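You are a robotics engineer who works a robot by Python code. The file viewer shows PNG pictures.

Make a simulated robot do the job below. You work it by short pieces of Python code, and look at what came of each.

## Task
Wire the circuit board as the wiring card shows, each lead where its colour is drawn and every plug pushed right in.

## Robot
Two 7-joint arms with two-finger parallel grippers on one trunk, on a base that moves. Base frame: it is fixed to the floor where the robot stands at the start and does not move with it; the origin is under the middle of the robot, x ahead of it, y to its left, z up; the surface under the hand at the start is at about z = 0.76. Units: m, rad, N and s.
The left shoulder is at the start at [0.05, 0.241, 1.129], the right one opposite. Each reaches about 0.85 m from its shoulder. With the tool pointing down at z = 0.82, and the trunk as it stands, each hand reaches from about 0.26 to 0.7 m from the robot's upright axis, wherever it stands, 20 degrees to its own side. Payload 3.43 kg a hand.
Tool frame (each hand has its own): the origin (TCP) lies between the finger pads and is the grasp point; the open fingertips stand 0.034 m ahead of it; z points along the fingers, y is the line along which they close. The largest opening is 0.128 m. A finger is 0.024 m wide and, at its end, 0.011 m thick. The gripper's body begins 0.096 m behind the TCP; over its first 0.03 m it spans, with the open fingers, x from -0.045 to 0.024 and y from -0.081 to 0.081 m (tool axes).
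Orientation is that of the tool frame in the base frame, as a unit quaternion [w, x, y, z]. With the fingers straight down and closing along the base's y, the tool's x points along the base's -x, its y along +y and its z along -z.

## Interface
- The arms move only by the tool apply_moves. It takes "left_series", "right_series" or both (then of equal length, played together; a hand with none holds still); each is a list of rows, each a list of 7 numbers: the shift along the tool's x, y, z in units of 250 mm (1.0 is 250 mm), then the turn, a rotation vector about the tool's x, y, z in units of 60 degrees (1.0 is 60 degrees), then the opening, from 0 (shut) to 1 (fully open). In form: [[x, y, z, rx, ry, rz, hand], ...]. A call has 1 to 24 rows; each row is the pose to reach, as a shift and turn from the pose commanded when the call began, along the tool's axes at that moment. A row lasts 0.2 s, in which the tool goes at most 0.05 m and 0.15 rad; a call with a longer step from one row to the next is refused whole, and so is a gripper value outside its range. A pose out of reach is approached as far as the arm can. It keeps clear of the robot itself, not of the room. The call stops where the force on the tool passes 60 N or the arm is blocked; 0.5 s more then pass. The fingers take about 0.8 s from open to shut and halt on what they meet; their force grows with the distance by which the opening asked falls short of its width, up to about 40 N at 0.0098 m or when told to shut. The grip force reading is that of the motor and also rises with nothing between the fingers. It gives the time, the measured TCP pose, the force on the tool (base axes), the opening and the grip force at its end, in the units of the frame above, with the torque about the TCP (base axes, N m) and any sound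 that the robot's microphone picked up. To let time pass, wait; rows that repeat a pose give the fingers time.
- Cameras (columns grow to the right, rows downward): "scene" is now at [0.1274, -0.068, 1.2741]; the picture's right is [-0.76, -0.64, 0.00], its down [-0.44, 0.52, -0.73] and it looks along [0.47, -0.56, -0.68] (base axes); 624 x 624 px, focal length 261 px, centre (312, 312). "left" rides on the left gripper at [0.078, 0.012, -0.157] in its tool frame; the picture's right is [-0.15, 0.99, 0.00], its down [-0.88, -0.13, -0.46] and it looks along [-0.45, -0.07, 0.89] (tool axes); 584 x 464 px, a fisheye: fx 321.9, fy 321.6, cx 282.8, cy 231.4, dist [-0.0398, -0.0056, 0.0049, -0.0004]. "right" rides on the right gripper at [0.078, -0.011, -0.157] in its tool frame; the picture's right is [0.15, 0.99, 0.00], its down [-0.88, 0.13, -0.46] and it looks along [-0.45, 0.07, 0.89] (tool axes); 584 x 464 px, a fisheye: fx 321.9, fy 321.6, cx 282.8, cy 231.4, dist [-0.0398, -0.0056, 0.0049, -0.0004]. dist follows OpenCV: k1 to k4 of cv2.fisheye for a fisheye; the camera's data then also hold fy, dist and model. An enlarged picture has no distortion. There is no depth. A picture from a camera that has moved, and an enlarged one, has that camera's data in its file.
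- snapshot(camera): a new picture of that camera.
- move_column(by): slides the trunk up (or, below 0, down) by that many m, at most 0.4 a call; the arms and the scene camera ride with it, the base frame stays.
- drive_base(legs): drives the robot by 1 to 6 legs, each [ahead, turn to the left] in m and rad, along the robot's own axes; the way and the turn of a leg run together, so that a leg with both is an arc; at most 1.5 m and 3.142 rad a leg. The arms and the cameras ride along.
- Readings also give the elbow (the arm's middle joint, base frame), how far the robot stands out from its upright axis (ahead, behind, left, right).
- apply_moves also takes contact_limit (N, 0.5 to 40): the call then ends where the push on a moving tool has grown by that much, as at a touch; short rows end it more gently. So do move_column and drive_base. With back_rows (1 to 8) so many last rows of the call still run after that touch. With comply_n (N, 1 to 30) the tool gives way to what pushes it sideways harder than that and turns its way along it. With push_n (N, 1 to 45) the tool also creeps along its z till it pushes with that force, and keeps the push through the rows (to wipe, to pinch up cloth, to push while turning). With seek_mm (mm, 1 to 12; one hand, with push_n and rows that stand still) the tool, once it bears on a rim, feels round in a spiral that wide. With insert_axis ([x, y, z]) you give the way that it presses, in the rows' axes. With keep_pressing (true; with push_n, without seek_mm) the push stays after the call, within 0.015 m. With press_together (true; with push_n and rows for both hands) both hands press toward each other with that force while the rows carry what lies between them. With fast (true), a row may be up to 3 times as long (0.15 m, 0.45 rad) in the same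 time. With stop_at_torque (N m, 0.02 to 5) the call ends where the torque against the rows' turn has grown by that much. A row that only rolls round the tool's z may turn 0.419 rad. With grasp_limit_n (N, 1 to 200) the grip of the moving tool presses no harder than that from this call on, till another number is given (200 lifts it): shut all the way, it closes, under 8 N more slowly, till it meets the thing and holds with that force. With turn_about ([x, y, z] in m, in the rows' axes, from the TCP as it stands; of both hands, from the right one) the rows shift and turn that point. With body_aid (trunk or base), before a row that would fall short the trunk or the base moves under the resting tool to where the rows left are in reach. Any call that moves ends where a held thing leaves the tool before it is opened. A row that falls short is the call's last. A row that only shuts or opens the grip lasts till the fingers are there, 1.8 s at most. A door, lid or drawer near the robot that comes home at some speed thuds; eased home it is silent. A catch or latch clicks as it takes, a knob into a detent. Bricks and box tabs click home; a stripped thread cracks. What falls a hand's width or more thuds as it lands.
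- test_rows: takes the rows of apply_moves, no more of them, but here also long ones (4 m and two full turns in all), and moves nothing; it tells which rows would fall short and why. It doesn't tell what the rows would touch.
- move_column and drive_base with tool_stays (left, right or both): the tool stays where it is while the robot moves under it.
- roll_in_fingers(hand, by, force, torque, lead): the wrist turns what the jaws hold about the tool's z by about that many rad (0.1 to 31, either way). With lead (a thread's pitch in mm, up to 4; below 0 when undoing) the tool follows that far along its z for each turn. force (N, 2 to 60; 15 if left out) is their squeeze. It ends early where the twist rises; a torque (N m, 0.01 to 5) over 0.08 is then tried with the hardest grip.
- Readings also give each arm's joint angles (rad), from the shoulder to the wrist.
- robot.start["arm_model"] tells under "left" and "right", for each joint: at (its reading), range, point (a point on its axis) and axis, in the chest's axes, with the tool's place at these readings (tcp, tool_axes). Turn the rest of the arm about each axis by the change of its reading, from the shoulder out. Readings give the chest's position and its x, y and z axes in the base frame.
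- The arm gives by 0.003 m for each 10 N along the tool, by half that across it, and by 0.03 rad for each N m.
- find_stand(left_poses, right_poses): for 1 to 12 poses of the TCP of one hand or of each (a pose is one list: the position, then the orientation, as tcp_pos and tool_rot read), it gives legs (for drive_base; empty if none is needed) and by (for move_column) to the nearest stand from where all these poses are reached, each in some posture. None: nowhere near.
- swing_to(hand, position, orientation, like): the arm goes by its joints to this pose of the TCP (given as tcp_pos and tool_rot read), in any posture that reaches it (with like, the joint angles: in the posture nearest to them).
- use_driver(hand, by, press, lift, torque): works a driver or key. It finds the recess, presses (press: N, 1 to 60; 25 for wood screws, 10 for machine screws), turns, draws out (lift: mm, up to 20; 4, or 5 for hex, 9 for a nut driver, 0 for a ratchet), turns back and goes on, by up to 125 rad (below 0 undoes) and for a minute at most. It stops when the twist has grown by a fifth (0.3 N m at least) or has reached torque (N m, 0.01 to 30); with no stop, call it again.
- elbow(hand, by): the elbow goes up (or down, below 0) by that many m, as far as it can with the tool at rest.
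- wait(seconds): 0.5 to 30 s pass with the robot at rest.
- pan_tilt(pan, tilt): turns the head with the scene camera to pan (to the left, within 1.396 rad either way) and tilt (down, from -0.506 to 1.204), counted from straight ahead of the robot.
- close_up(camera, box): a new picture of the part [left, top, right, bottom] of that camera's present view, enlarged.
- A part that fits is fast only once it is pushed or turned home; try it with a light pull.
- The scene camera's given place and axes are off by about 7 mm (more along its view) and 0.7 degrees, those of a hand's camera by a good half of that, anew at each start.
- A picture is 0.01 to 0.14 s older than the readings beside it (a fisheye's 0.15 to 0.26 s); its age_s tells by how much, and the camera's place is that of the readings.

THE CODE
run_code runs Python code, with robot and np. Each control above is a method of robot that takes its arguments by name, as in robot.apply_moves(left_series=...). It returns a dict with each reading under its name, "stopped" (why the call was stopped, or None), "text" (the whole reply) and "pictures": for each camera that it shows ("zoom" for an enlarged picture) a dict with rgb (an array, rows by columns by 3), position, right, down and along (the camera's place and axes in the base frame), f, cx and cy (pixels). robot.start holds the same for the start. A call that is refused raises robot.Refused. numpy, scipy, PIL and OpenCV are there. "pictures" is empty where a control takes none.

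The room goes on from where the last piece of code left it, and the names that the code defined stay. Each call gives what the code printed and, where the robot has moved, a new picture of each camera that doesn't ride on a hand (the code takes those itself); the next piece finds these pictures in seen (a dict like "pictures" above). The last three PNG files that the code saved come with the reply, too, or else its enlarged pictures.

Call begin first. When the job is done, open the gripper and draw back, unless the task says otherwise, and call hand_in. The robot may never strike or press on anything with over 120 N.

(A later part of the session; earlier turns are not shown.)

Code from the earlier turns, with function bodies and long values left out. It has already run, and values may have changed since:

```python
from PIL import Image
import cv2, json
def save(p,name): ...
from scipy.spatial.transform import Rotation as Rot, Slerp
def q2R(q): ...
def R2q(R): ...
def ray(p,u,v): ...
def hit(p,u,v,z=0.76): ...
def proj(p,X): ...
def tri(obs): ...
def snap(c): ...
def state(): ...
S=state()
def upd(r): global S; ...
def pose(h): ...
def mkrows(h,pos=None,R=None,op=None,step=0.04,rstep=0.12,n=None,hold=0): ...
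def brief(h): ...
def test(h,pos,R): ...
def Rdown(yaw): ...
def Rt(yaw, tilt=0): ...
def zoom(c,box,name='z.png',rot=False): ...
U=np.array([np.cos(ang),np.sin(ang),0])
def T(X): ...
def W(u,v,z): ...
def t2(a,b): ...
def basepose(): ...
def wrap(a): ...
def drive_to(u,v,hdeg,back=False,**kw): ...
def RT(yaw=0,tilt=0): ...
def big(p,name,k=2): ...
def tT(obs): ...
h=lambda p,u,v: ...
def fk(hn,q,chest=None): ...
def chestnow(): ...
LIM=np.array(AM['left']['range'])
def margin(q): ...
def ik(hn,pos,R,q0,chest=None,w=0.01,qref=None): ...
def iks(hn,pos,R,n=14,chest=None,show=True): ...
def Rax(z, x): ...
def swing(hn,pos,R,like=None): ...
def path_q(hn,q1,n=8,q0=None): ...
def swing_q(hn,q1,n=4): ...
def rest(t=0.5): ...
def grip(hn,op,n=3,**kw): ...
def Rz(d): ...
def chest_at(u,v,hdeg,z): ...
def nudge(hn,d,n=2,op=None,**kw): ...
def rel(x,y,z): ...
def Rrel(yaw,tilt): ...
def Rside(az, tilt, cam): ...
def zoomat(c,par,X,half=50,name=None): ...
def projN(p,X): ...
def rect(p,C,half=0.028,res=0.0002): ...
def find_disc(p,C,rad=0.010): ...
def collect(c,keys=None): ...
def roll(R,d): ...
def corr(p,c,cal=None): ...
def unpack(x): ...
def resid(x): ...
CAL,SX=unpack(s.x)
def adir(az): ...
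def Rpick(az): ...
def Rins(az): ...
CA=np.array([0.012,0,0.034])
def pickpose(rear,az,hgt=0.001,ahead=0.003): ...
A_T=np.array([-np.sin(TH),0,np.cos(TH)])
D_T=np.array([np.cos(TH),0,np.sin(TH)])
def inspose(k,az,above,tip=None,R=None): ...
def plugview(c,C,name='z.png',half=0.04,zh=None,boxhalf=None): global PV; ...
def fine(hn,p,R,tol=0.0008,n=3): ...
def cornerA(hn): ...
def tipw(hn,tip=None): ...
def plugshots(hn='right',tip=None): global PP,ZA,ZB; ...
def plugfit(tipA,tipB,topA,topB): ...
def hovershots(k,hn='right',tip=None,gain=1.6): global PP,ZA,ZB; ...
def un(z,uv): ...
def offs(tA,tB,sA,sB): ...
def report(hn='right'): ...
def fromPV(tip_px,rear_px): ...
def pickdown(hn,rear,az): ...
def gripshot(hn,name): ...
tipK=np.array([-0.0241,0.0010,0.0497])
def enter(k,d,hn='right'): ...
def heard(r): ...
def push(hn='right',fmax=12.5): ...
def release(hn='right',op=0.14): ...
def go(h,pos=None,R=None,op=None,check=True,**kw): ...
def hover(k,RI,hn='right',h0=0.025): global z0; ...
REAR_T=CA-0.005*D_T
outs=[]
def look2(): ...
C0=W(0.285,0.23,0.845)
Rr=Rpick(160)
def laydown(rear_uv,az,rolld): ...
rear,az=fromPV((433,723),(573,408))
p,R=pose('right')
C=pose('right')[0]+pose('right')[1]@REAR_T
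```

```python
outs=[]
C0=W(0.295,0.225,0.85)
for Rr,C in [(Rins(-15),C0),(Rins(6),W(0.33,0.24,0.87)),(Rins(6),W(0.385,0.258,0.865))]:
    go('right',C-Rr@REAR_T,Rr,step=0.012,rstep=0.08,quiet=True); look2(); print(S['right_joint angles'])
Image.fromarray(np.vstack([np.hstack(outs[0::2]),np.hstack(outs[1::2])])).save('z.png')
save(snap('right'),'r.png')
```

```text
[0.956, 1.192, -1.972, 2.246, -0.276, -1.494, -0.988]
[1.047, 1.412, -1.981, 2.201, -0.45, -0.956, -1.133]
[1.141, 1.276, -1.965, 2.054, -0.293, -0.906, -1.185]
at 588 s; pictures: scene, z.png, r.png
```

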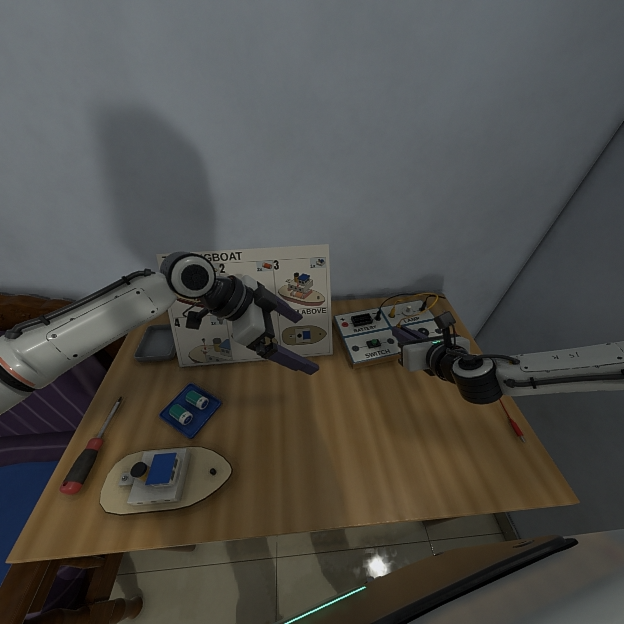

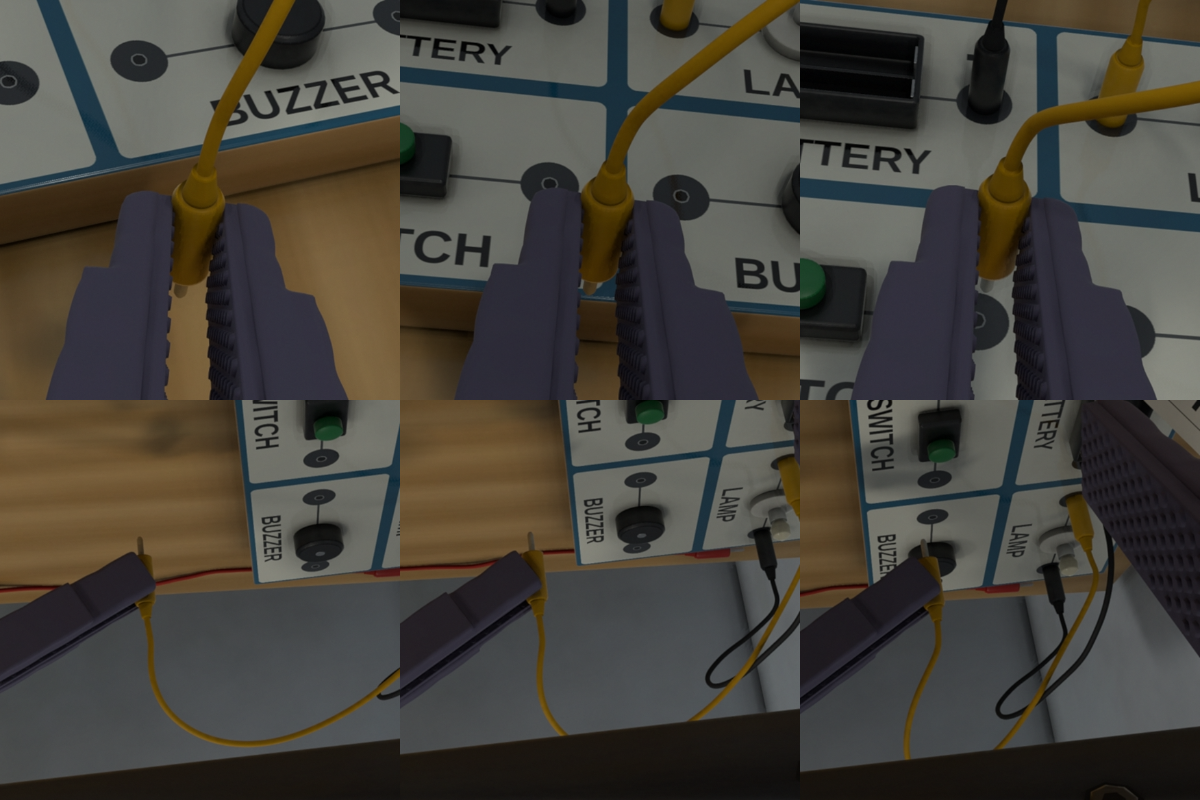

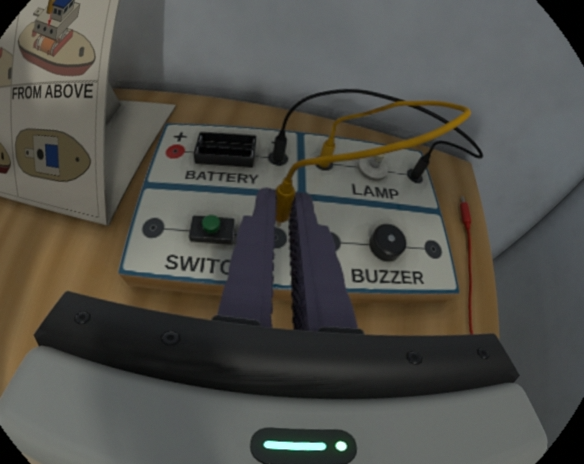

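```python
tipK0=tipK.copy(); tipK=tipK0-0.0025*A_T
go('left',W(0.29,0.49,0.95),RT(-68,33),quiet=True)
hover('sr',Rins(6))
```

```text
[1.082, 1.192, -1.955, 1.936, -0.347, -0.892, -1.112]
[383.4 373.6] [380.2 311.4] 
[368.3 420.1] [369.6 492. ]
at 593 s; pictures: scene, za.png, zb.png
```

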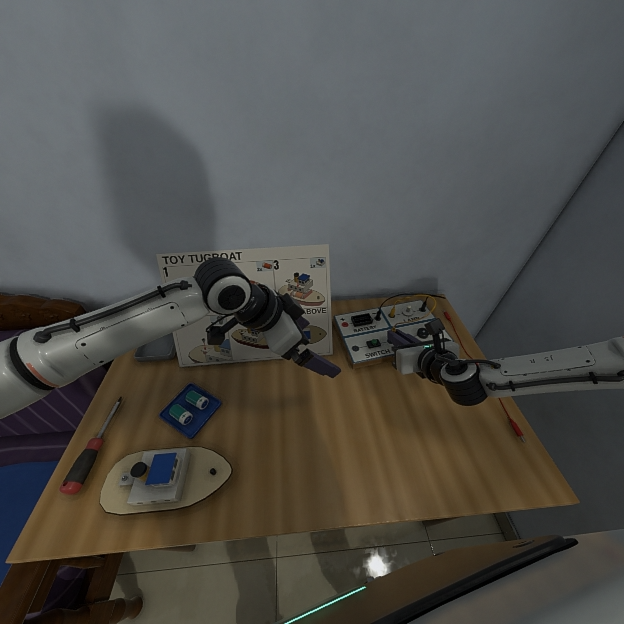

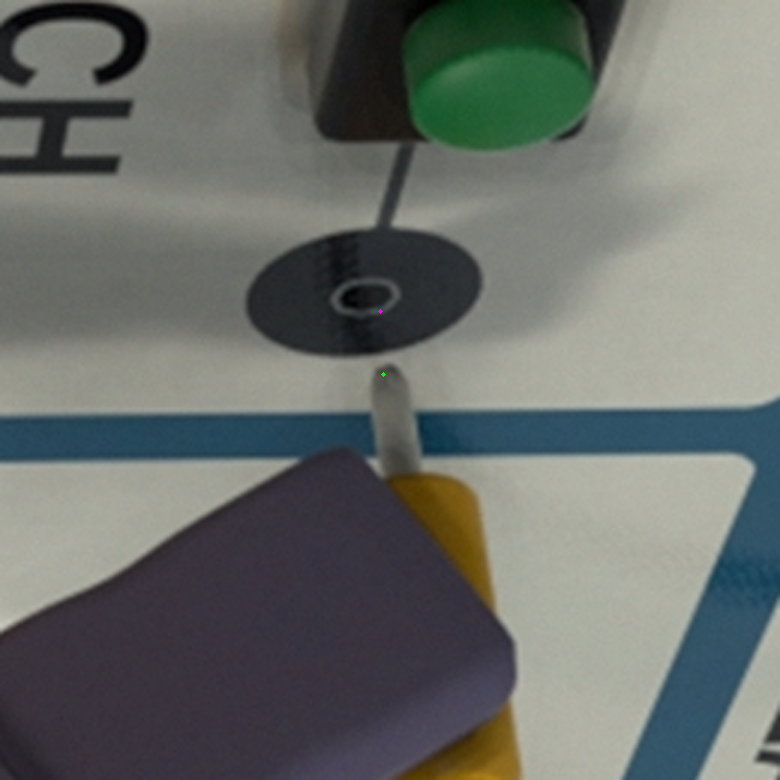

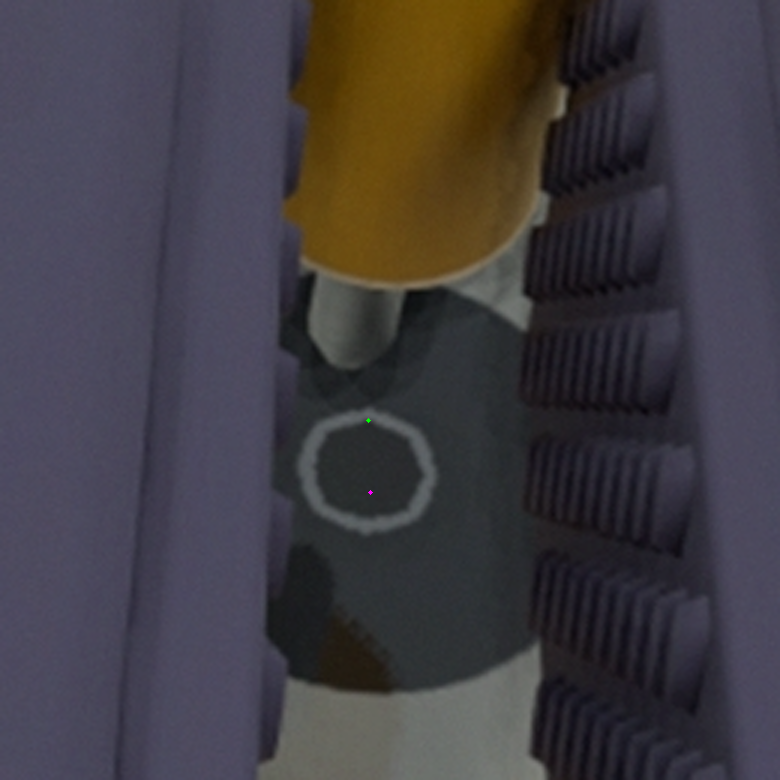

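```python
d=offs((388,366),(346,358),(365,297),(367,471))
a_,b_=proj(ZA,SX['sr']),proj(ZA,SX['sr']+[0,0,0.03]); print('vertical slope',(b_-a_)[0]/(b_-a_)[1])
enter('sr',d)
```

```text
socket-tip (u,v,z) mm [-0.34 -1.82 -7.99] res [array([3.9, 2.3]), array([-2. ,  8.9])] [array([4.4, 2.5]), array([-2.2,  9.9])] socket [0.398  0.2604 0.7913] tip tool [-0.0208 -0.0003  0.0489]
vertical slope 0.13650892588861846
dz -5.2 T [368.5 256.  837.6] F [-0.3  0.3  0. ] w 0.0099
dz -12.2 T [368.2 256.4 830.6] F [-0.3  1.6  1.5] w 0.0099
[363.5 267.8] [380.7 311.3] 
[388.3 587.7] [369.1 501.8]
at 597 s; pictures: scene, za.png, zb.png
```

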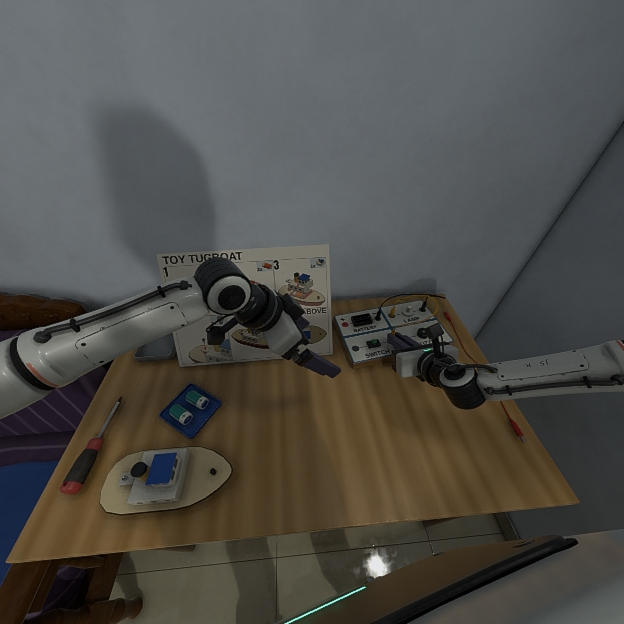

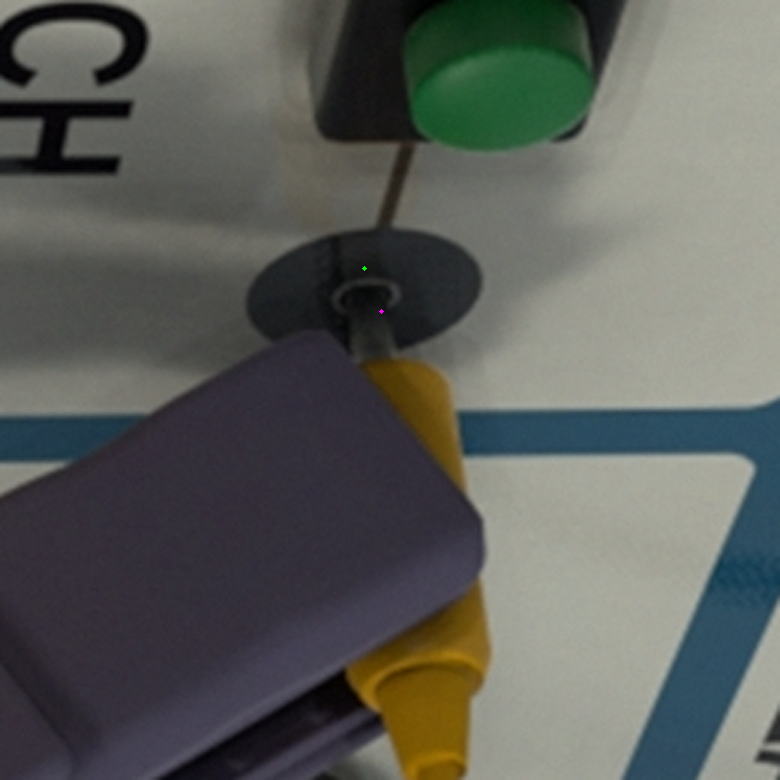

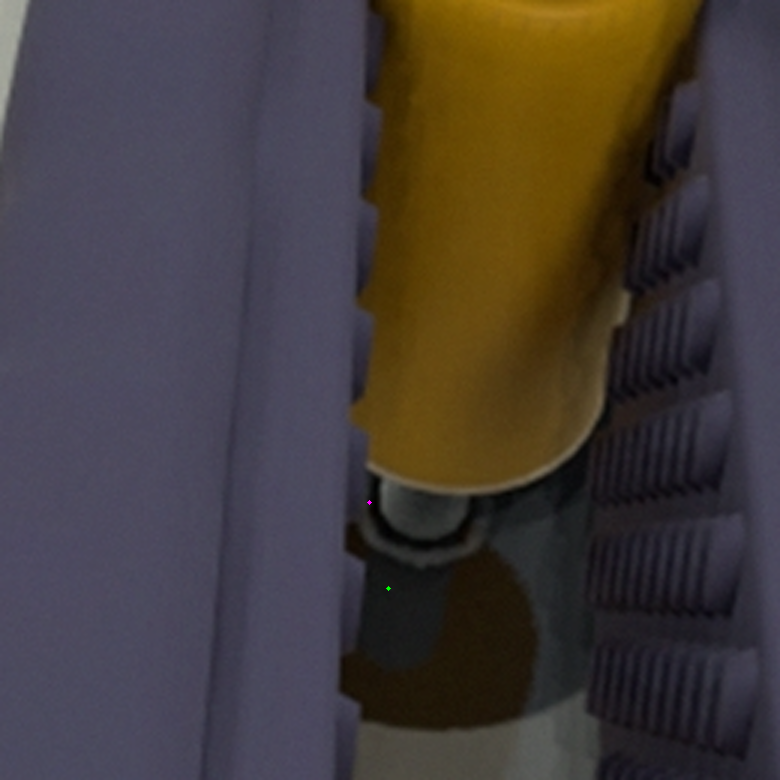

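```python
ok=push()
if ok: release()
hovershots('sr',tip=tipK); save(snap('right'),'r.png')
```

```text
dz -15.4 T [368.  256.8 827.4] F [0.3 2.4 2.6] w 0.0099
dz -15.9 T [367.1 257.9 826.9] F [-1.   2.4  4.8] w 0.0099
dz -18.5 T [368.6 257.3 824.3] F [-1.2  1.7  8. ] w 0.0099
dz -22.5 T [368.6 256.2 820.3] F [0.5 1.2 6.1] w 0.0099
['heard: snap']
dz -22.8 T [367.7 256.7 820. ] F [-2.8  1.5 11.1] w 0.0099
dz -23.1 T [367.6 256.8 819.7] F [-4.9  0.  15.8] w 0.0099
dz -22.8 T [368.  256.8 820. ] F [-2.2  1.1  9.4] w 0.0099
right pos [ 0.5918 -0.6346  0.8229] q [0.061, 0.868, -0.114, 0.48] F [-0.3, 0.0, 1.0] w 0.018 g 0.0 t 609.8
[-57.  455.8] [381.6 313.5] 
[ 366.4 1044.1] [372.  496.3]
at 614 s; pictures: scene, za.png, zb.png, r.png
```

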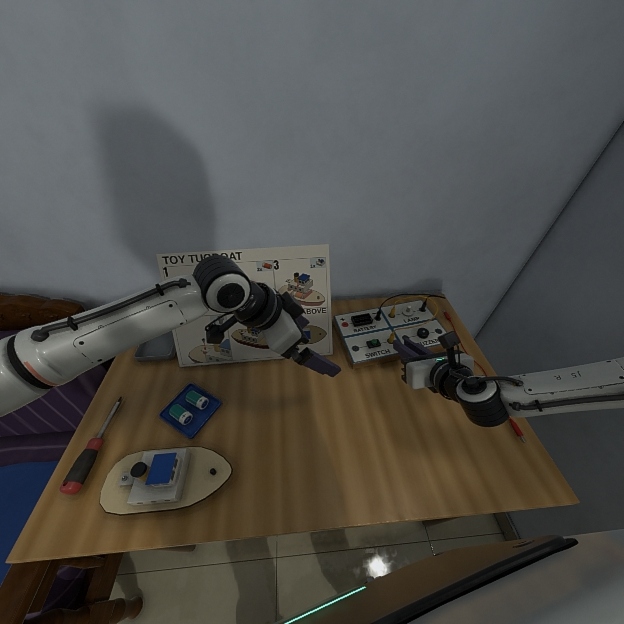

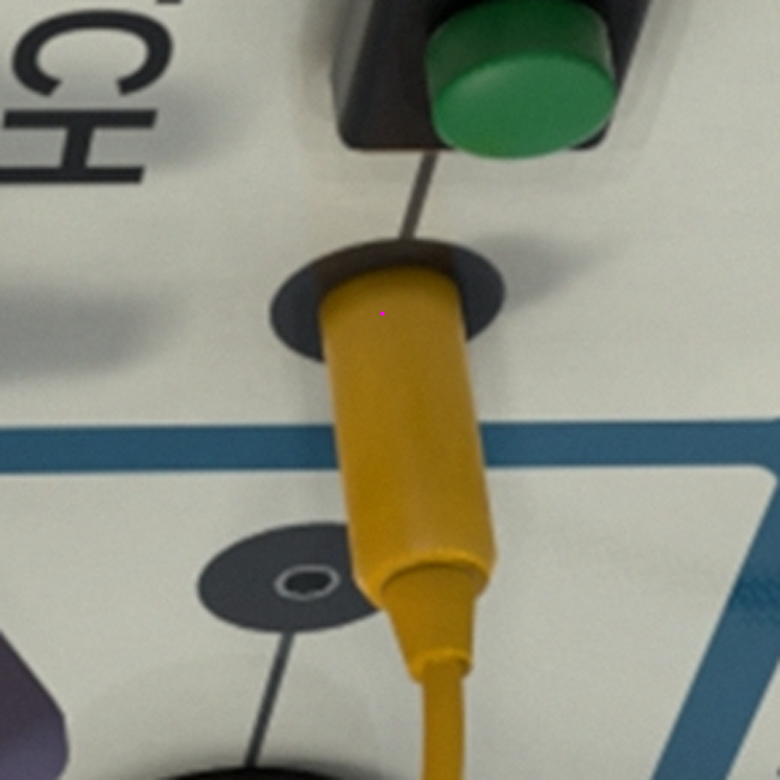

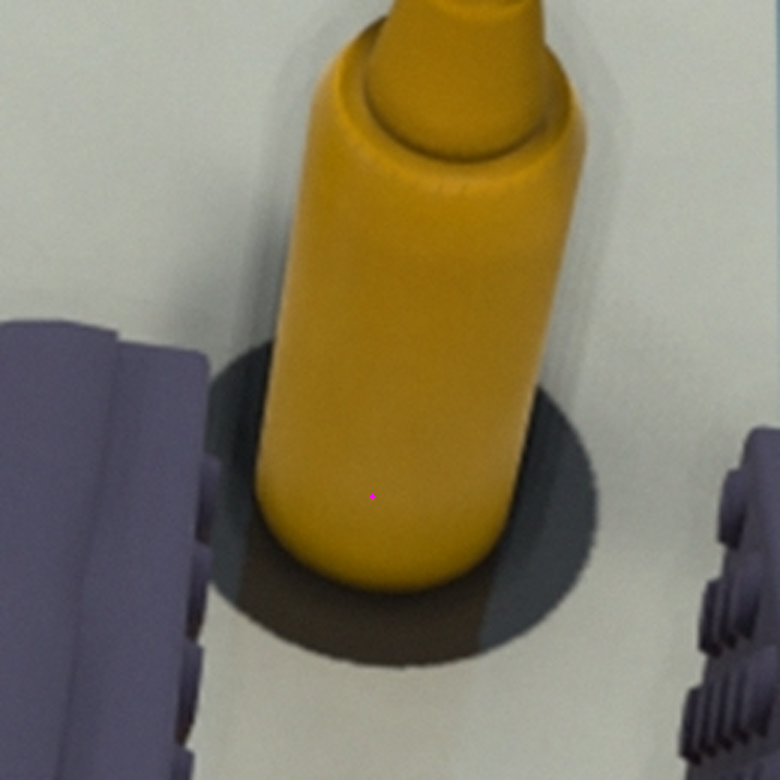

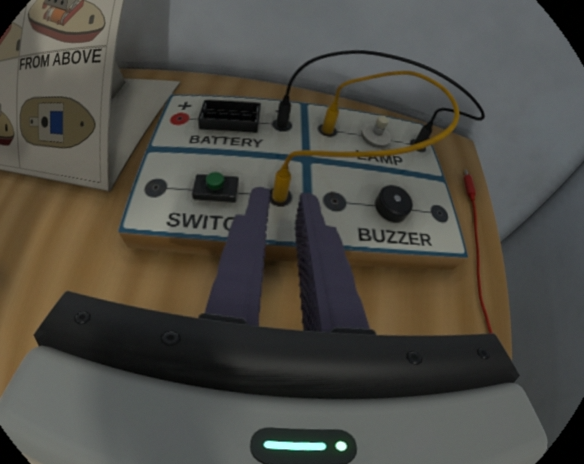

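```python
tipK=tipK0.copy()
p,R=pose('right'); go('right',p-0.04*U+[0,0,0.07],step=0.02,quiet=True)
go('left',W(0.20,0.70,1.02),RT(-55,30),quiet=True)
Ps=snap('scene'); t=hit(Ps,525,442,0.766); r_=hit(Ps,513,421,0.766); print(T(t),T(r_))
for az in [180]:
    p,R=pickpose(W(0.168,0.04,0),az,0.0); iks('right',p,R,n=12)
print('camera-up variant')
R2_=Rpick(0); 
print('top-down'); iks('right',W(0.155,0.04,0.795),RT(0,0),n=8)
print(S['right_joint angles'])
```

```text
[0.11   0.0342 0.766 ] [0.1556 0.0322 0.766 ]
   [ 0.93  1.27 -1.54  1.23 -1.46  1.51  0.14] m 0.49 elbow [0.05 0.02 1.17]
   [ 1.05  0.07  1.7   1.23  1.54  1.57 -1.11] m 0.44 elbow [0.17 0.3  1.08]
   [ 0.74  1.26 -1.27  1.23 -1.55  1.57  0.14] m 0.43 elbow [0.04 0.02 1.15]
   [ 0.83  1.27 -1.4   1.23  1.64 -1.55 -3.  ] m 0.0 elbow [0.05 0.02 1.16]
camera-up variant
top-down
   [-0.65  0.89  0.5   1.83  0.99 -1.47  0.12] m 0.5 elbow [-0.14  0.02  1.07]
   [1.38 0.08 2.1  1.83 1.92 1.14 1.32] m 0.46 elbow [0.2  0.31 1.16]
   [ 0.01  1.74 -0.91  1.83 -1.63  0.66 -2.72] m 0.28 elbow [-0.02 -0.02  1.27]
   [-0.98  2.29 -0.51  1.83  0.31  0.12  2.09] m 0.17 elbow [0.12 0.08 1.33]
   [-1.04  2.35 -0.53  1.83 -2.3  -0.17 -1.52] m 0.12 elbow [0.14 0.1  1.32]
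[1.114, 1.485, -1.946, 2.358, -0.314, -0.997, -1.272]
at 617 s; pictures: scene
```

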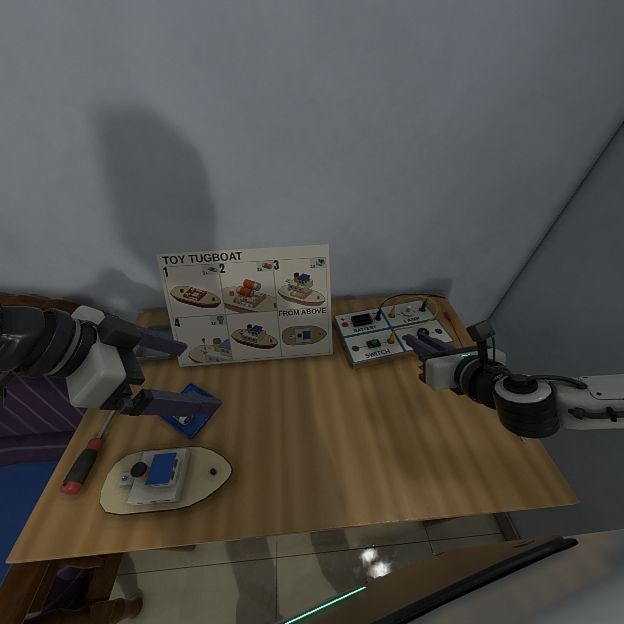

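```python
rear=W(0.166,0.038,0)
p,R=pickpose(rear,163,0.08)
go('right',W(0.25,0.12,0.93),step=0.025,quiet=True)
go('right',p,R,op=0.3,step=0.025,rstep=0.1); rest(); print(S['right_joint angles'])
save(snap('right'),'r.png')
Z=plugview('right',rear+adir(180)*0.015+[0,0,0.766])
```

```text
right pos [ 0.3277 -0.7714  0.8776] q [-0.089, 0.909, -0.311, -0.264] F [-0.4, -0.1, -0.6] w 0.0385 g 0.1 t 622.4
[-1.122, 2.438, -0.45, 1.339, -0.037, 1.108, -0.3]
at 623 s; pictures: scene, r.png, z.png
```

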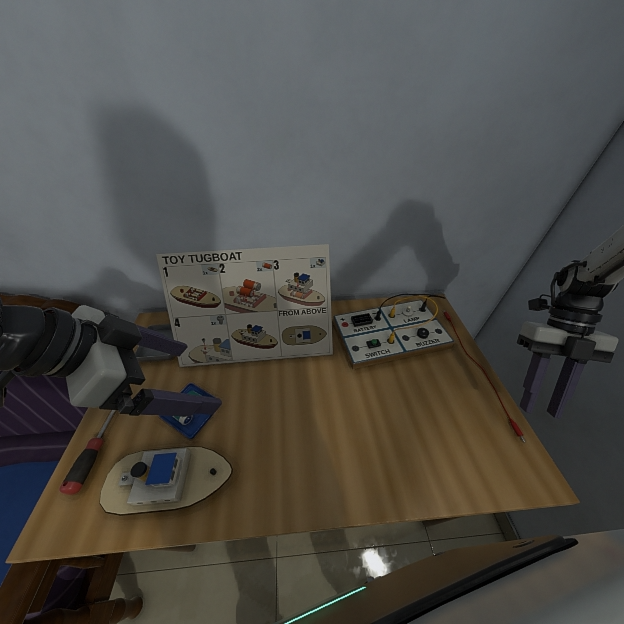

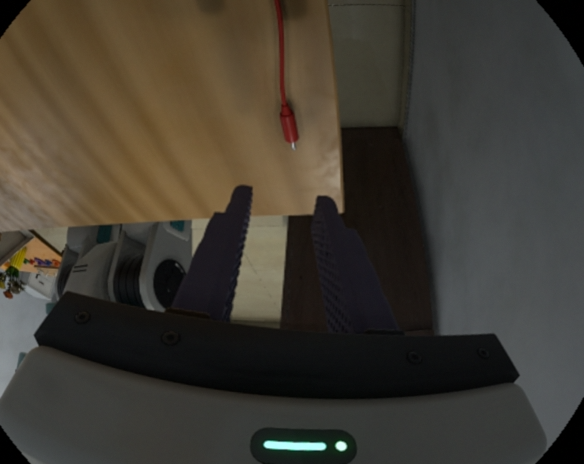

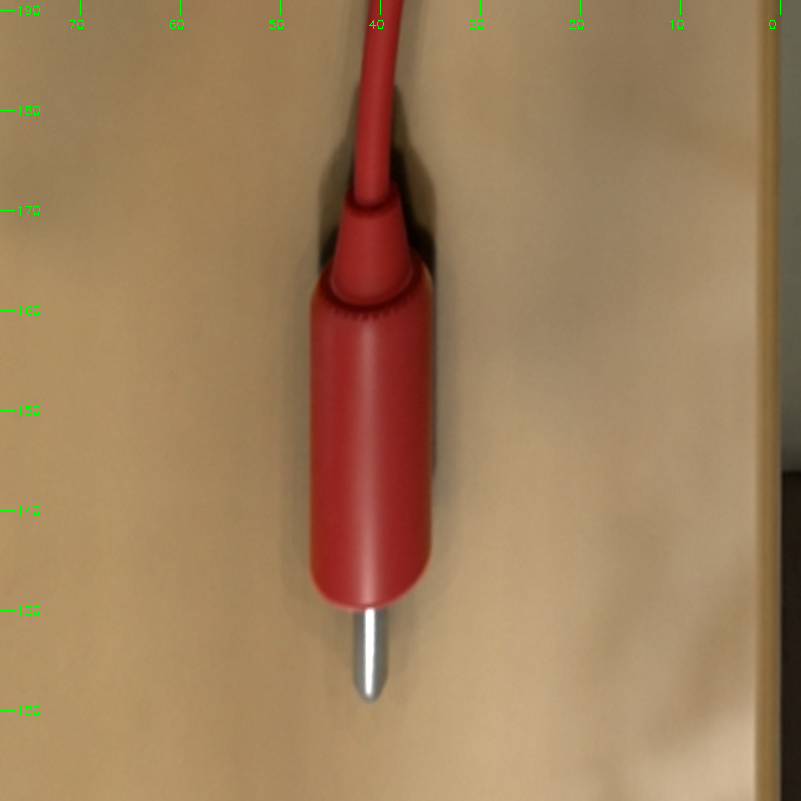

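```python
rear,az=fromPV((370,702),(372,278))
ph,Rh=pickpose(rear,170,0.14)
qa,e=ik('right',ph,Rh,np.array([1.1,1.27,-1.54,1.3,-1.4,1.6,0.2]),qref=np.array([1.1,1.27,-1.54,1.3,-1.4,1.6,0.2])); print(qa,e); path_q('right',qa,6)
qb,e=ik('right',ph,Rh,np.array([1.1,1.27,-1.54,1.3,1.8,-1.6,-2.8]),qref=np.array([1.1,1.27,-1.54,1.3,1.8,-1.6,-2.7])); print(qb,e)
print('flip'); path_q('right',qb,8,q0=qa)
```

```text
rear [0.1632 0.0408 0.766 ] az 179.7 len 0.0424
[ 1.186   1.5128 -1.4699  1.4702 -1.3761  1.8134  0.3452] 2.256005635020671e-05
0.0 tcp [0.17 0.04 0.88] wrist [ 0.29 -0.    1.08] elbow [0.16 0.13 1.32]
0.17 tcp [ 0.14 -0.02  0.95] wrist [ 0.25 -0.06  1.15] elbow [0.09 0.08 1.36]
0.33 tcp [ 0.1  -0.04  0.97] wrist [ 0.21 -0.11  1.17] elbow [0.03 0.03 1.37]
0.5 tcp [ 0.07 -0.03  0.96] wrist [ 0.18 -0.12  1.15] elbow [-0.03 -0.    1.34]
0.67 tcp [ 0.07 -0.01  0.93] wrist [ 0.19 -0.1   1.12] elbow [-0.05 -0.02  1.29]
0.83 tcp [0.1  0.02 0.92] wrist [ 0.23 -0.05  1.11] elbow [-0.03 -0.02  1.24]
1.0 tcp [0.17 0.04 0.94] wrist [0.29 0.02 1.14] elbow [ 0.   -0.01  1.22]
[ 1.1864  1.5129 -1.4702  1.4703  1.7654 -1.8138 -2.7964] 1.6767209395964344e-05
flip
0.0 tcp [0.17 0.04 0.94] wrist [0.29 0.02 1.14] elbow [ 0.   -0.01  1.22]
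0.12 tcp [0.26 0.14 0.94] wrist [0.29 0.02 1.14] elbow [ 0.   -0.01  1.22]
0.25 tcp [0.37 0.19 0.99] wrist [0.29 0.02 1.14] elbow [ 0.   -0.01  1.22]
0.38 tcp [0.47 0.15 1.06] wrist [0.29 0.02 1.14] elbow [ 0.   -0.01  1.22]
0.5 tcp [0.51 0.06 1.07] wrist [0.29 0.02 1.14] elbow [ 0.   -0.01  1.22]
0.62 tcp [ 0.49 -0.03  1.02] wrist [0.29 0.02 1.14] elbow [ 0.   -0.01  1.22]
0.75 tcp [ 0.4  -0.07  0.95] wrist [0.29 0.02 1.14] elbow [ 0.   -0.01  1.22]
0.88 tcp [ 0.28 -0.03  0.9 ] wrist [0.29 0.02 1.14] elbow [ 0.   -0.01  1.22]
1.0 tcp [0.17 0.04 0.94] wrist [0.29 0.02 1.14] elbow [ 0.   -0.01  1.22]
at 623 s; pictures: none, as the robot has not moved
```

```python
go('right',pose('right')[0]+[0,0,0.05],quiet=True)
upd(robot.elbow(hand='right',by=-0.13)); print(S['right_joint angles'],T(S['right_elbow']))
path_q('right',qa,4)
```

```text
[-0.81, 1.677, 0.4, 1.419, -1.22, 1.698, 0.368] [ 0.0126 -0.0086  1.2363]
0.0 tcp [0.17 0.04 0.93] wrist [ 0.29 -0.    1.13] elbow [ 0.01 -0.01  1.24]
0.25 tcp [0.16 0.02 0.93] wrist [ 0.28 -0.02  1.13] elbow [-0.01 -0.01  1.24]
0.5 tcp [0.15 0.02 0.93] wrist [ 0.27 -0.02  1.13] elbow [-0.01 -0.02  1.23]
0.75 tcp [0.16 0.03 0.92] wrist [ 0.28 -0.    1.12] elbow [-0.01 -0.01  1.21]
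1.0 tcp [0.17 0.04 0.93] wrist [0.29 0.02 1.13] elbow [ 0.   -0.01  1.21]
at 626 s; pictures: scene
```

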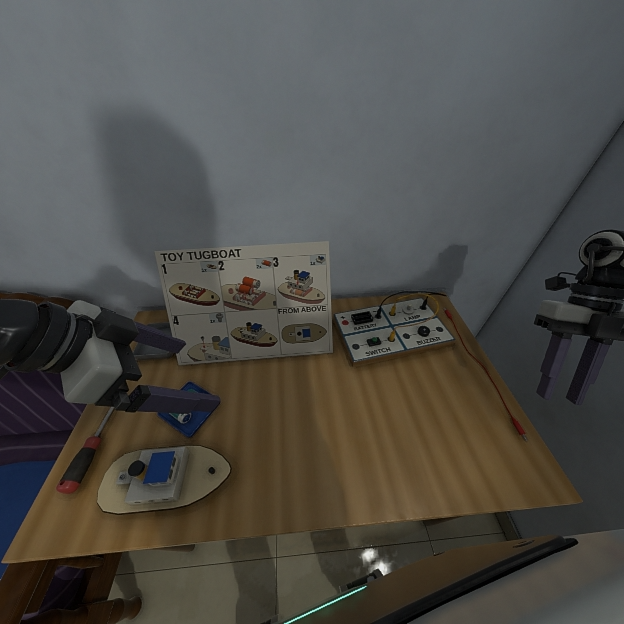

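```python
ph,Rh=pickpose(rear,170,0.17)
qa,e=ik('right',ph,Rh,qa,qref=qa)
swing('right',ph,Rh,qa)
q0=np.array(S['right_joint angles']); qb=q0.copy(); qb[4]+=np.pi; qb[5]*=-1; qb[6]-=np.pi
print(qb); path_q('right',qb,6)
if np.min(np.minimum(qb-LIM[:,0],LIM[:,1]-qb))>0.03: swing_q('right',qb,5)
```

```text
right pos [ 0.3277 -0.7673  0.9645] q [-0.075, 0.927, -0.255, -0.266] F [0.3, -0.5, -0.1] w 0.0385 g 0.1 t 630.6
[0.716, 1.529, -0.89, 1.492, -1.391, 1.918, 0.367]
[ 0.716   1.529  -0.89    1.492   1.7506 -1.918  -2.7746]
0.0 tcp [0.17 0.04 0.96] wrist [0.29 0.02 1.16] elbow [-0.   -0.01  1.22]
0.17 tcp [0.3  0.17 0.99] wrist [0.29 0.02 1.16] elbow [-0.   -0.01  1.22]
0.33 tcp [0.45 0.18 1.09] wrist [0.29 0.02 1.16] elbow [-0.   -0.01  1.22]
0.5 tcp [0.52 0.06 1.12] wrist [0.29 0.02 1.16] elbow [-0.   -0.01  1.22]
0.67 tcp [ 0.48 -0.06  1.04] wrist [0.29 0.02 1.16] elbow [-0.   -0.01  1.22]
0.83 tcp [ 0.33 -0.05  0.94] wrist [0.29 0.02 1.16] elbow [-0.   -0.01  1.22]
1.0 tcp [0.17 0.04 0.96] wrist [0.29 0.02 1.16] elbow [-0.   -0.01  1.22]
right pos [ 0.5336 -0.6905  1.0085] q [-0.349, 0.913, -0.086, 0.194] F [-0.3, 0.0, 0.0] w 0.0385 g 0.1 t 633.0
[0.648, 1.524, -0.806, 1.489, -0.777, 1.162, -0.248]
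right pos [ 0.6611 -0.7843  1.12  ] q [-0.256, 0.757, -0.17, 0.576] F [0.5, 0.1, -0.6] w 0.0385 g 0.0 t 634.7
[0.548, 1.532, -0.714, 1.501, -0.157, 0.38, -0.869]
right pos [ 0.6238 -0.9458  1.0871] q [0.022, 0.715, -0.4, 0.573] F [0.2, -0.5, -0.3] w 0.0385 g 0.0 t 636.5
[0.649, 1.534, -0.819, 1.501, 0.499, -0.389, -1.522]
right pos [ 0.4763 -0.9318  0.9577] q [0.14, 0.84, -0.489, 0.191] F [-0.5, -0.2, 0.7] w 0.0385 g 0.1 t 638.2
[0.658, 1.538, -0.831, 1.503, 1.127, -1.152, -2.147]
right pos [ 0.3275 -0.7666  0.9689] q [-0.076, 0.927, -0.257, -0.263] F [0.2, -0.3, -0.1] w 0.0385 g 0.1 t 639.9
[0.641, 1.538, -0.812, 1.501, 1.756, -1.92, -2.77]
at 640 s; pictures: scene
```

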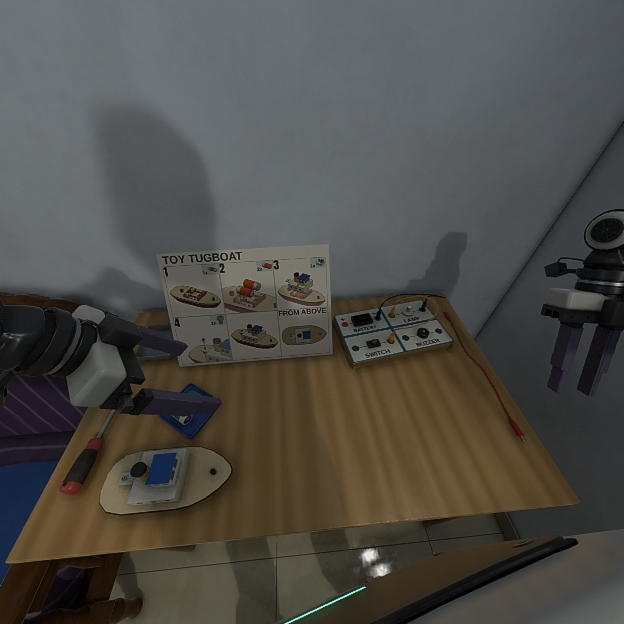

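```python
go('left',W(0.18,0.92,1.05),RT(-30,30),quiet=True)
p,R=pickpose(rear,170,0.07); go('right',p,R,step=0.025,quiet=True); rest(); print(S['right_joint angles'])
pickdown('right',rear,170)
grip('right',0.0)
p,R=pose('right'); go('right',p+[0,0,0.03],step=0.012,quiet=True); rest(); gripshot('right','z2.png')
p,R=pickpose(W(0.085,0.13,0),150,0.03); go('right',p,R,step=0.012,rstep=0.06,quiet=True); print(S['right_joint angles'])
p,R=pickpose(W(0.08,0.30,0),115,0.03); go('right',p,R,step=0.012,rstep=0.06,quiet=True); print(S['right_joint angles'])
```

```text
[0.529, 1.391, -0.89, 1.36, 1.653, -1.73, -2.841]
STOPPED: stopped in row 10 (right hand): the force on the tool changed by as much as was asked; the commanded pose now lies on the row's line, as far along as the tool got
[0.16   0.0412 0.7616] [-0.29, 0.48, -0.28] [0.524, 1.265, -0.99, 1.208, 1.604, -1.613, -2.899]
right pos [ 0.3282 -0.767   0.7972] q [-0.072, 0.928, -0.25, -0.267] F [-0.3, 0.5, 0.4] w 0.0098 g 40.0 t 650.7
[0.316, 1.573, -1.026, 1.751, 1.908, -1.255, -2.407]
[0.272, 1.503, -1.042, 2.143, 1.705, -0.791, -1.44]
at 659 s; pictures: scene, z.png, z2.png
```

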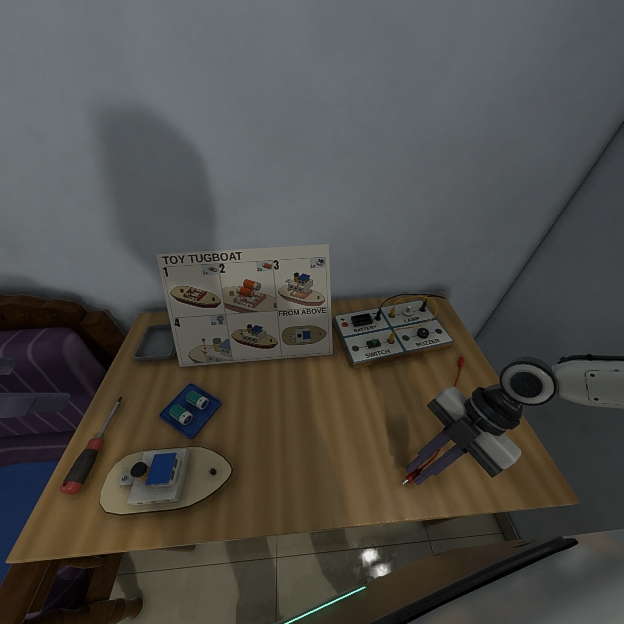

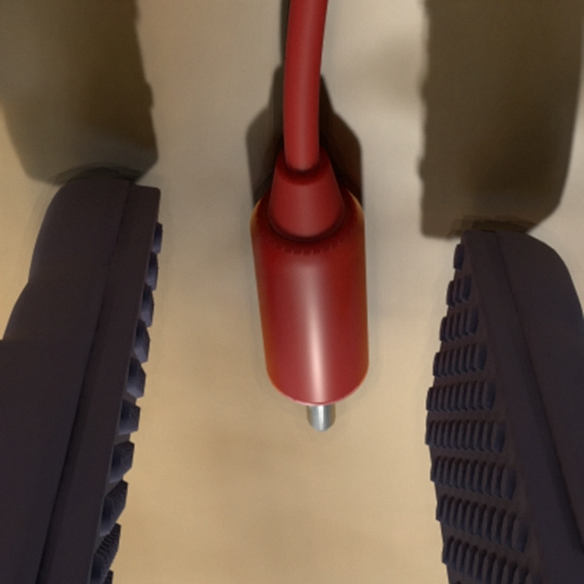

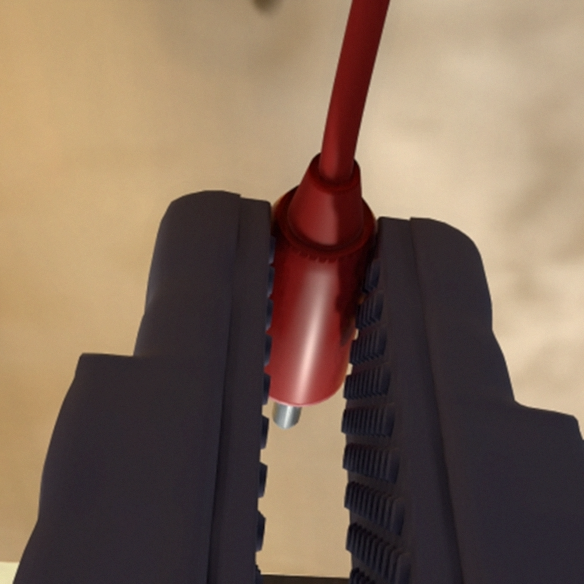

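```python
p,R=pickpose(W(0.10,0.48,0),95,0.04); go('right',p,R,step=0.012,rstep=0.06,quiet=True); print(S['right_joint angles'])
p,R=pickpose(W(0.17,0.66,0),80,0.11); go('right',p,R,step=0.012,rstep=0.06,quiet=True); rest(); print(S['right_joint angles'])
save(snap('right'),'r.png')
```

```text
[0.401, 0.967, -1.073, 2.269, 0.962, -1.012, -0.347]
[0.698, 0.305, -1.079, 1.969, 0.754, -1.398, 0.108]
at 667 s; pictures: scene, r.png
```

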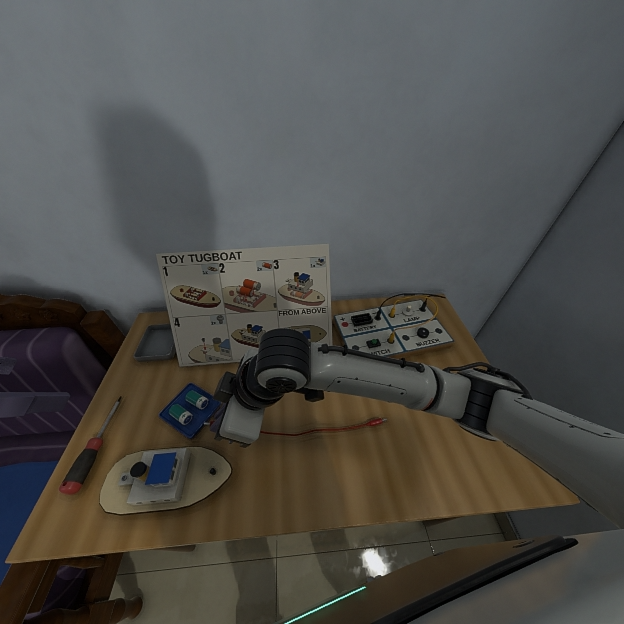

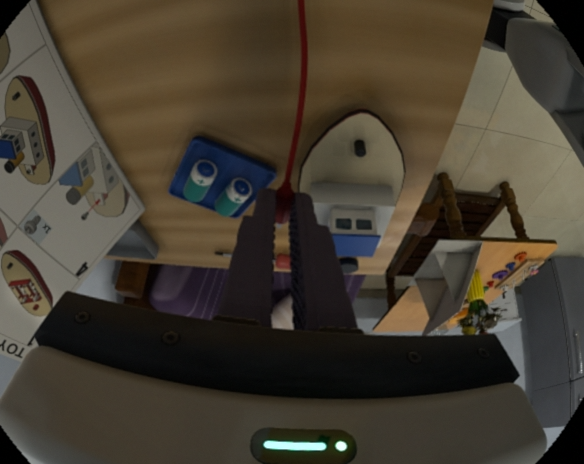

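```python
p,R=pickpose(W(0.08,0.68,0),95,0.19); go('right',p,R,step=0.012,rstep=0.06,quiet=True); rest(); print(S['right_joint angles'])
save(snap('scene'),'s.png')
go('right',W(0.24,0.52,0.95),Rpick(80),step=0.015,quiet=True)
RI=Rins(14)
go('right',W(0.33,0.385,0.91),RI,step=0.015,rstep=0.09,quiet=True); rest(); print(S['right_joint angles'])
save(snap('right'),'r.png')
```

```text
[0.826, 0.176, -1.086, 2.126, 0.93, -1.609, 0.124]
[0.888, 1.068, -1.566, 2.208, -0.127, -1.121, -1.534]
at 681 s; pictures: scene, s.png, r.png
```

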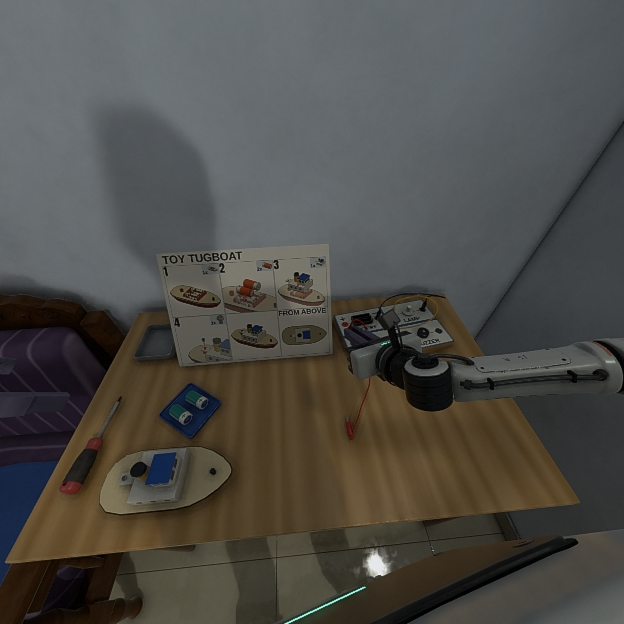

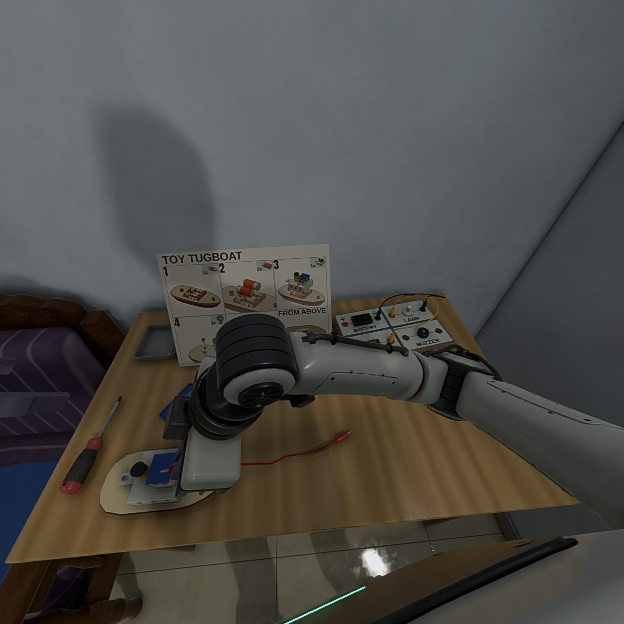

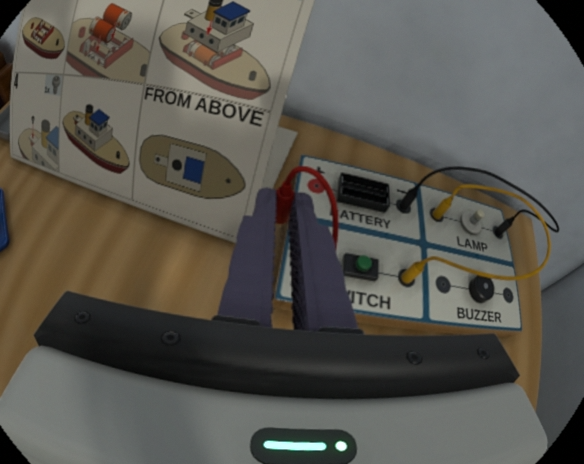

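```python
RI=Rins(6)
p,R=inspose('bp',0,0.04,tipK,RI); go('right',p,R,step=0.012,quiet=True)
go('left',W(0.32,0.54,0.99),RT(-50,22),op=0.8,quiet=True); print(S['left_joint angles'])
hover('bp',RI)
```

```text
[1.408, 0.169, -1.414, 1.419, 1.339, -1.295, 0.143]
[0.876, 0.829, -1.51, 1.684, -0.112, -0.956, -1.477]
[370.7 353.6] [381.9 321.7] 
[363.2 469.2] [370.5 491.9]
at 694 s; pictures: scene, za.png, zb.png
```

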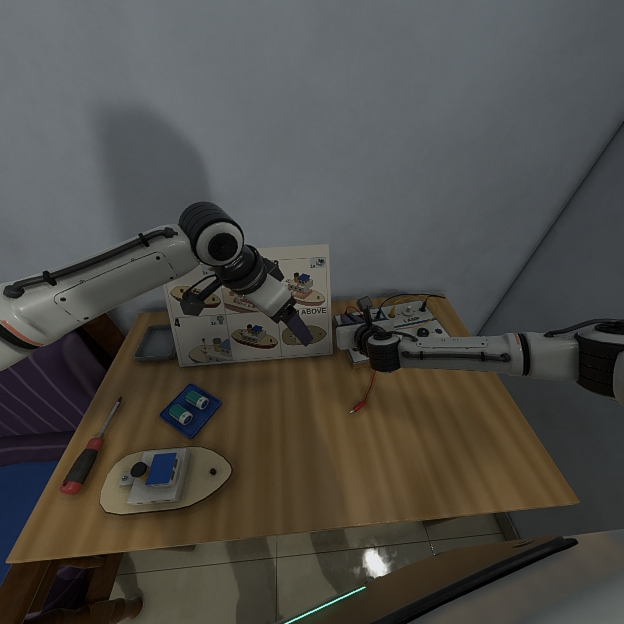

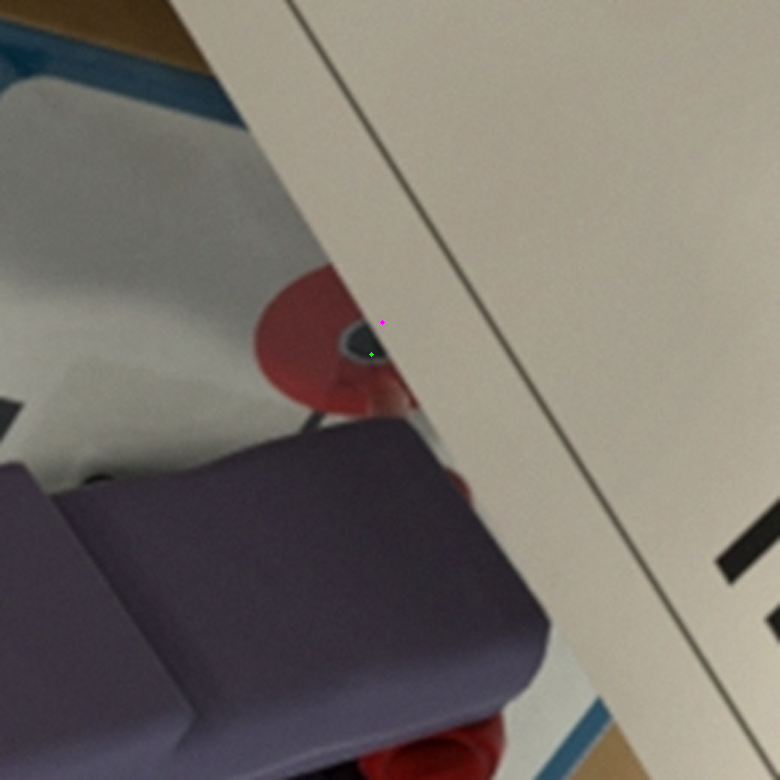

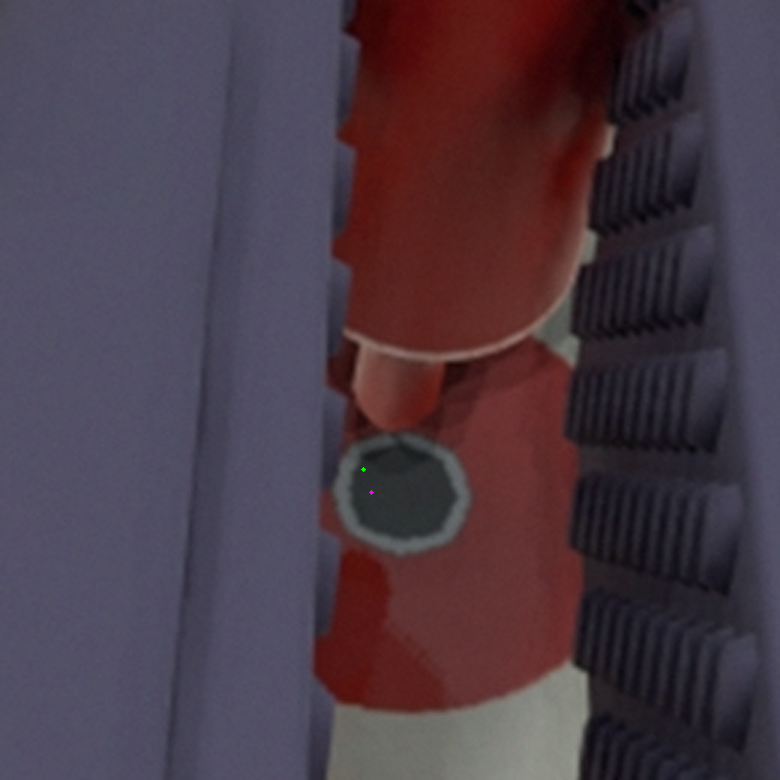

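```python
go('left',W(0.285,0.555,0.955),RT(-50,28),quiet=True); rest(); hovershots('bp',tip=tipK,gain=2.0)
```

```text
[379.3 357.1] [379.9 313.6] 
[365.1 451.5] [369.8 493.1]
at 698 s; pictures: scene, za.png, zb.png
```

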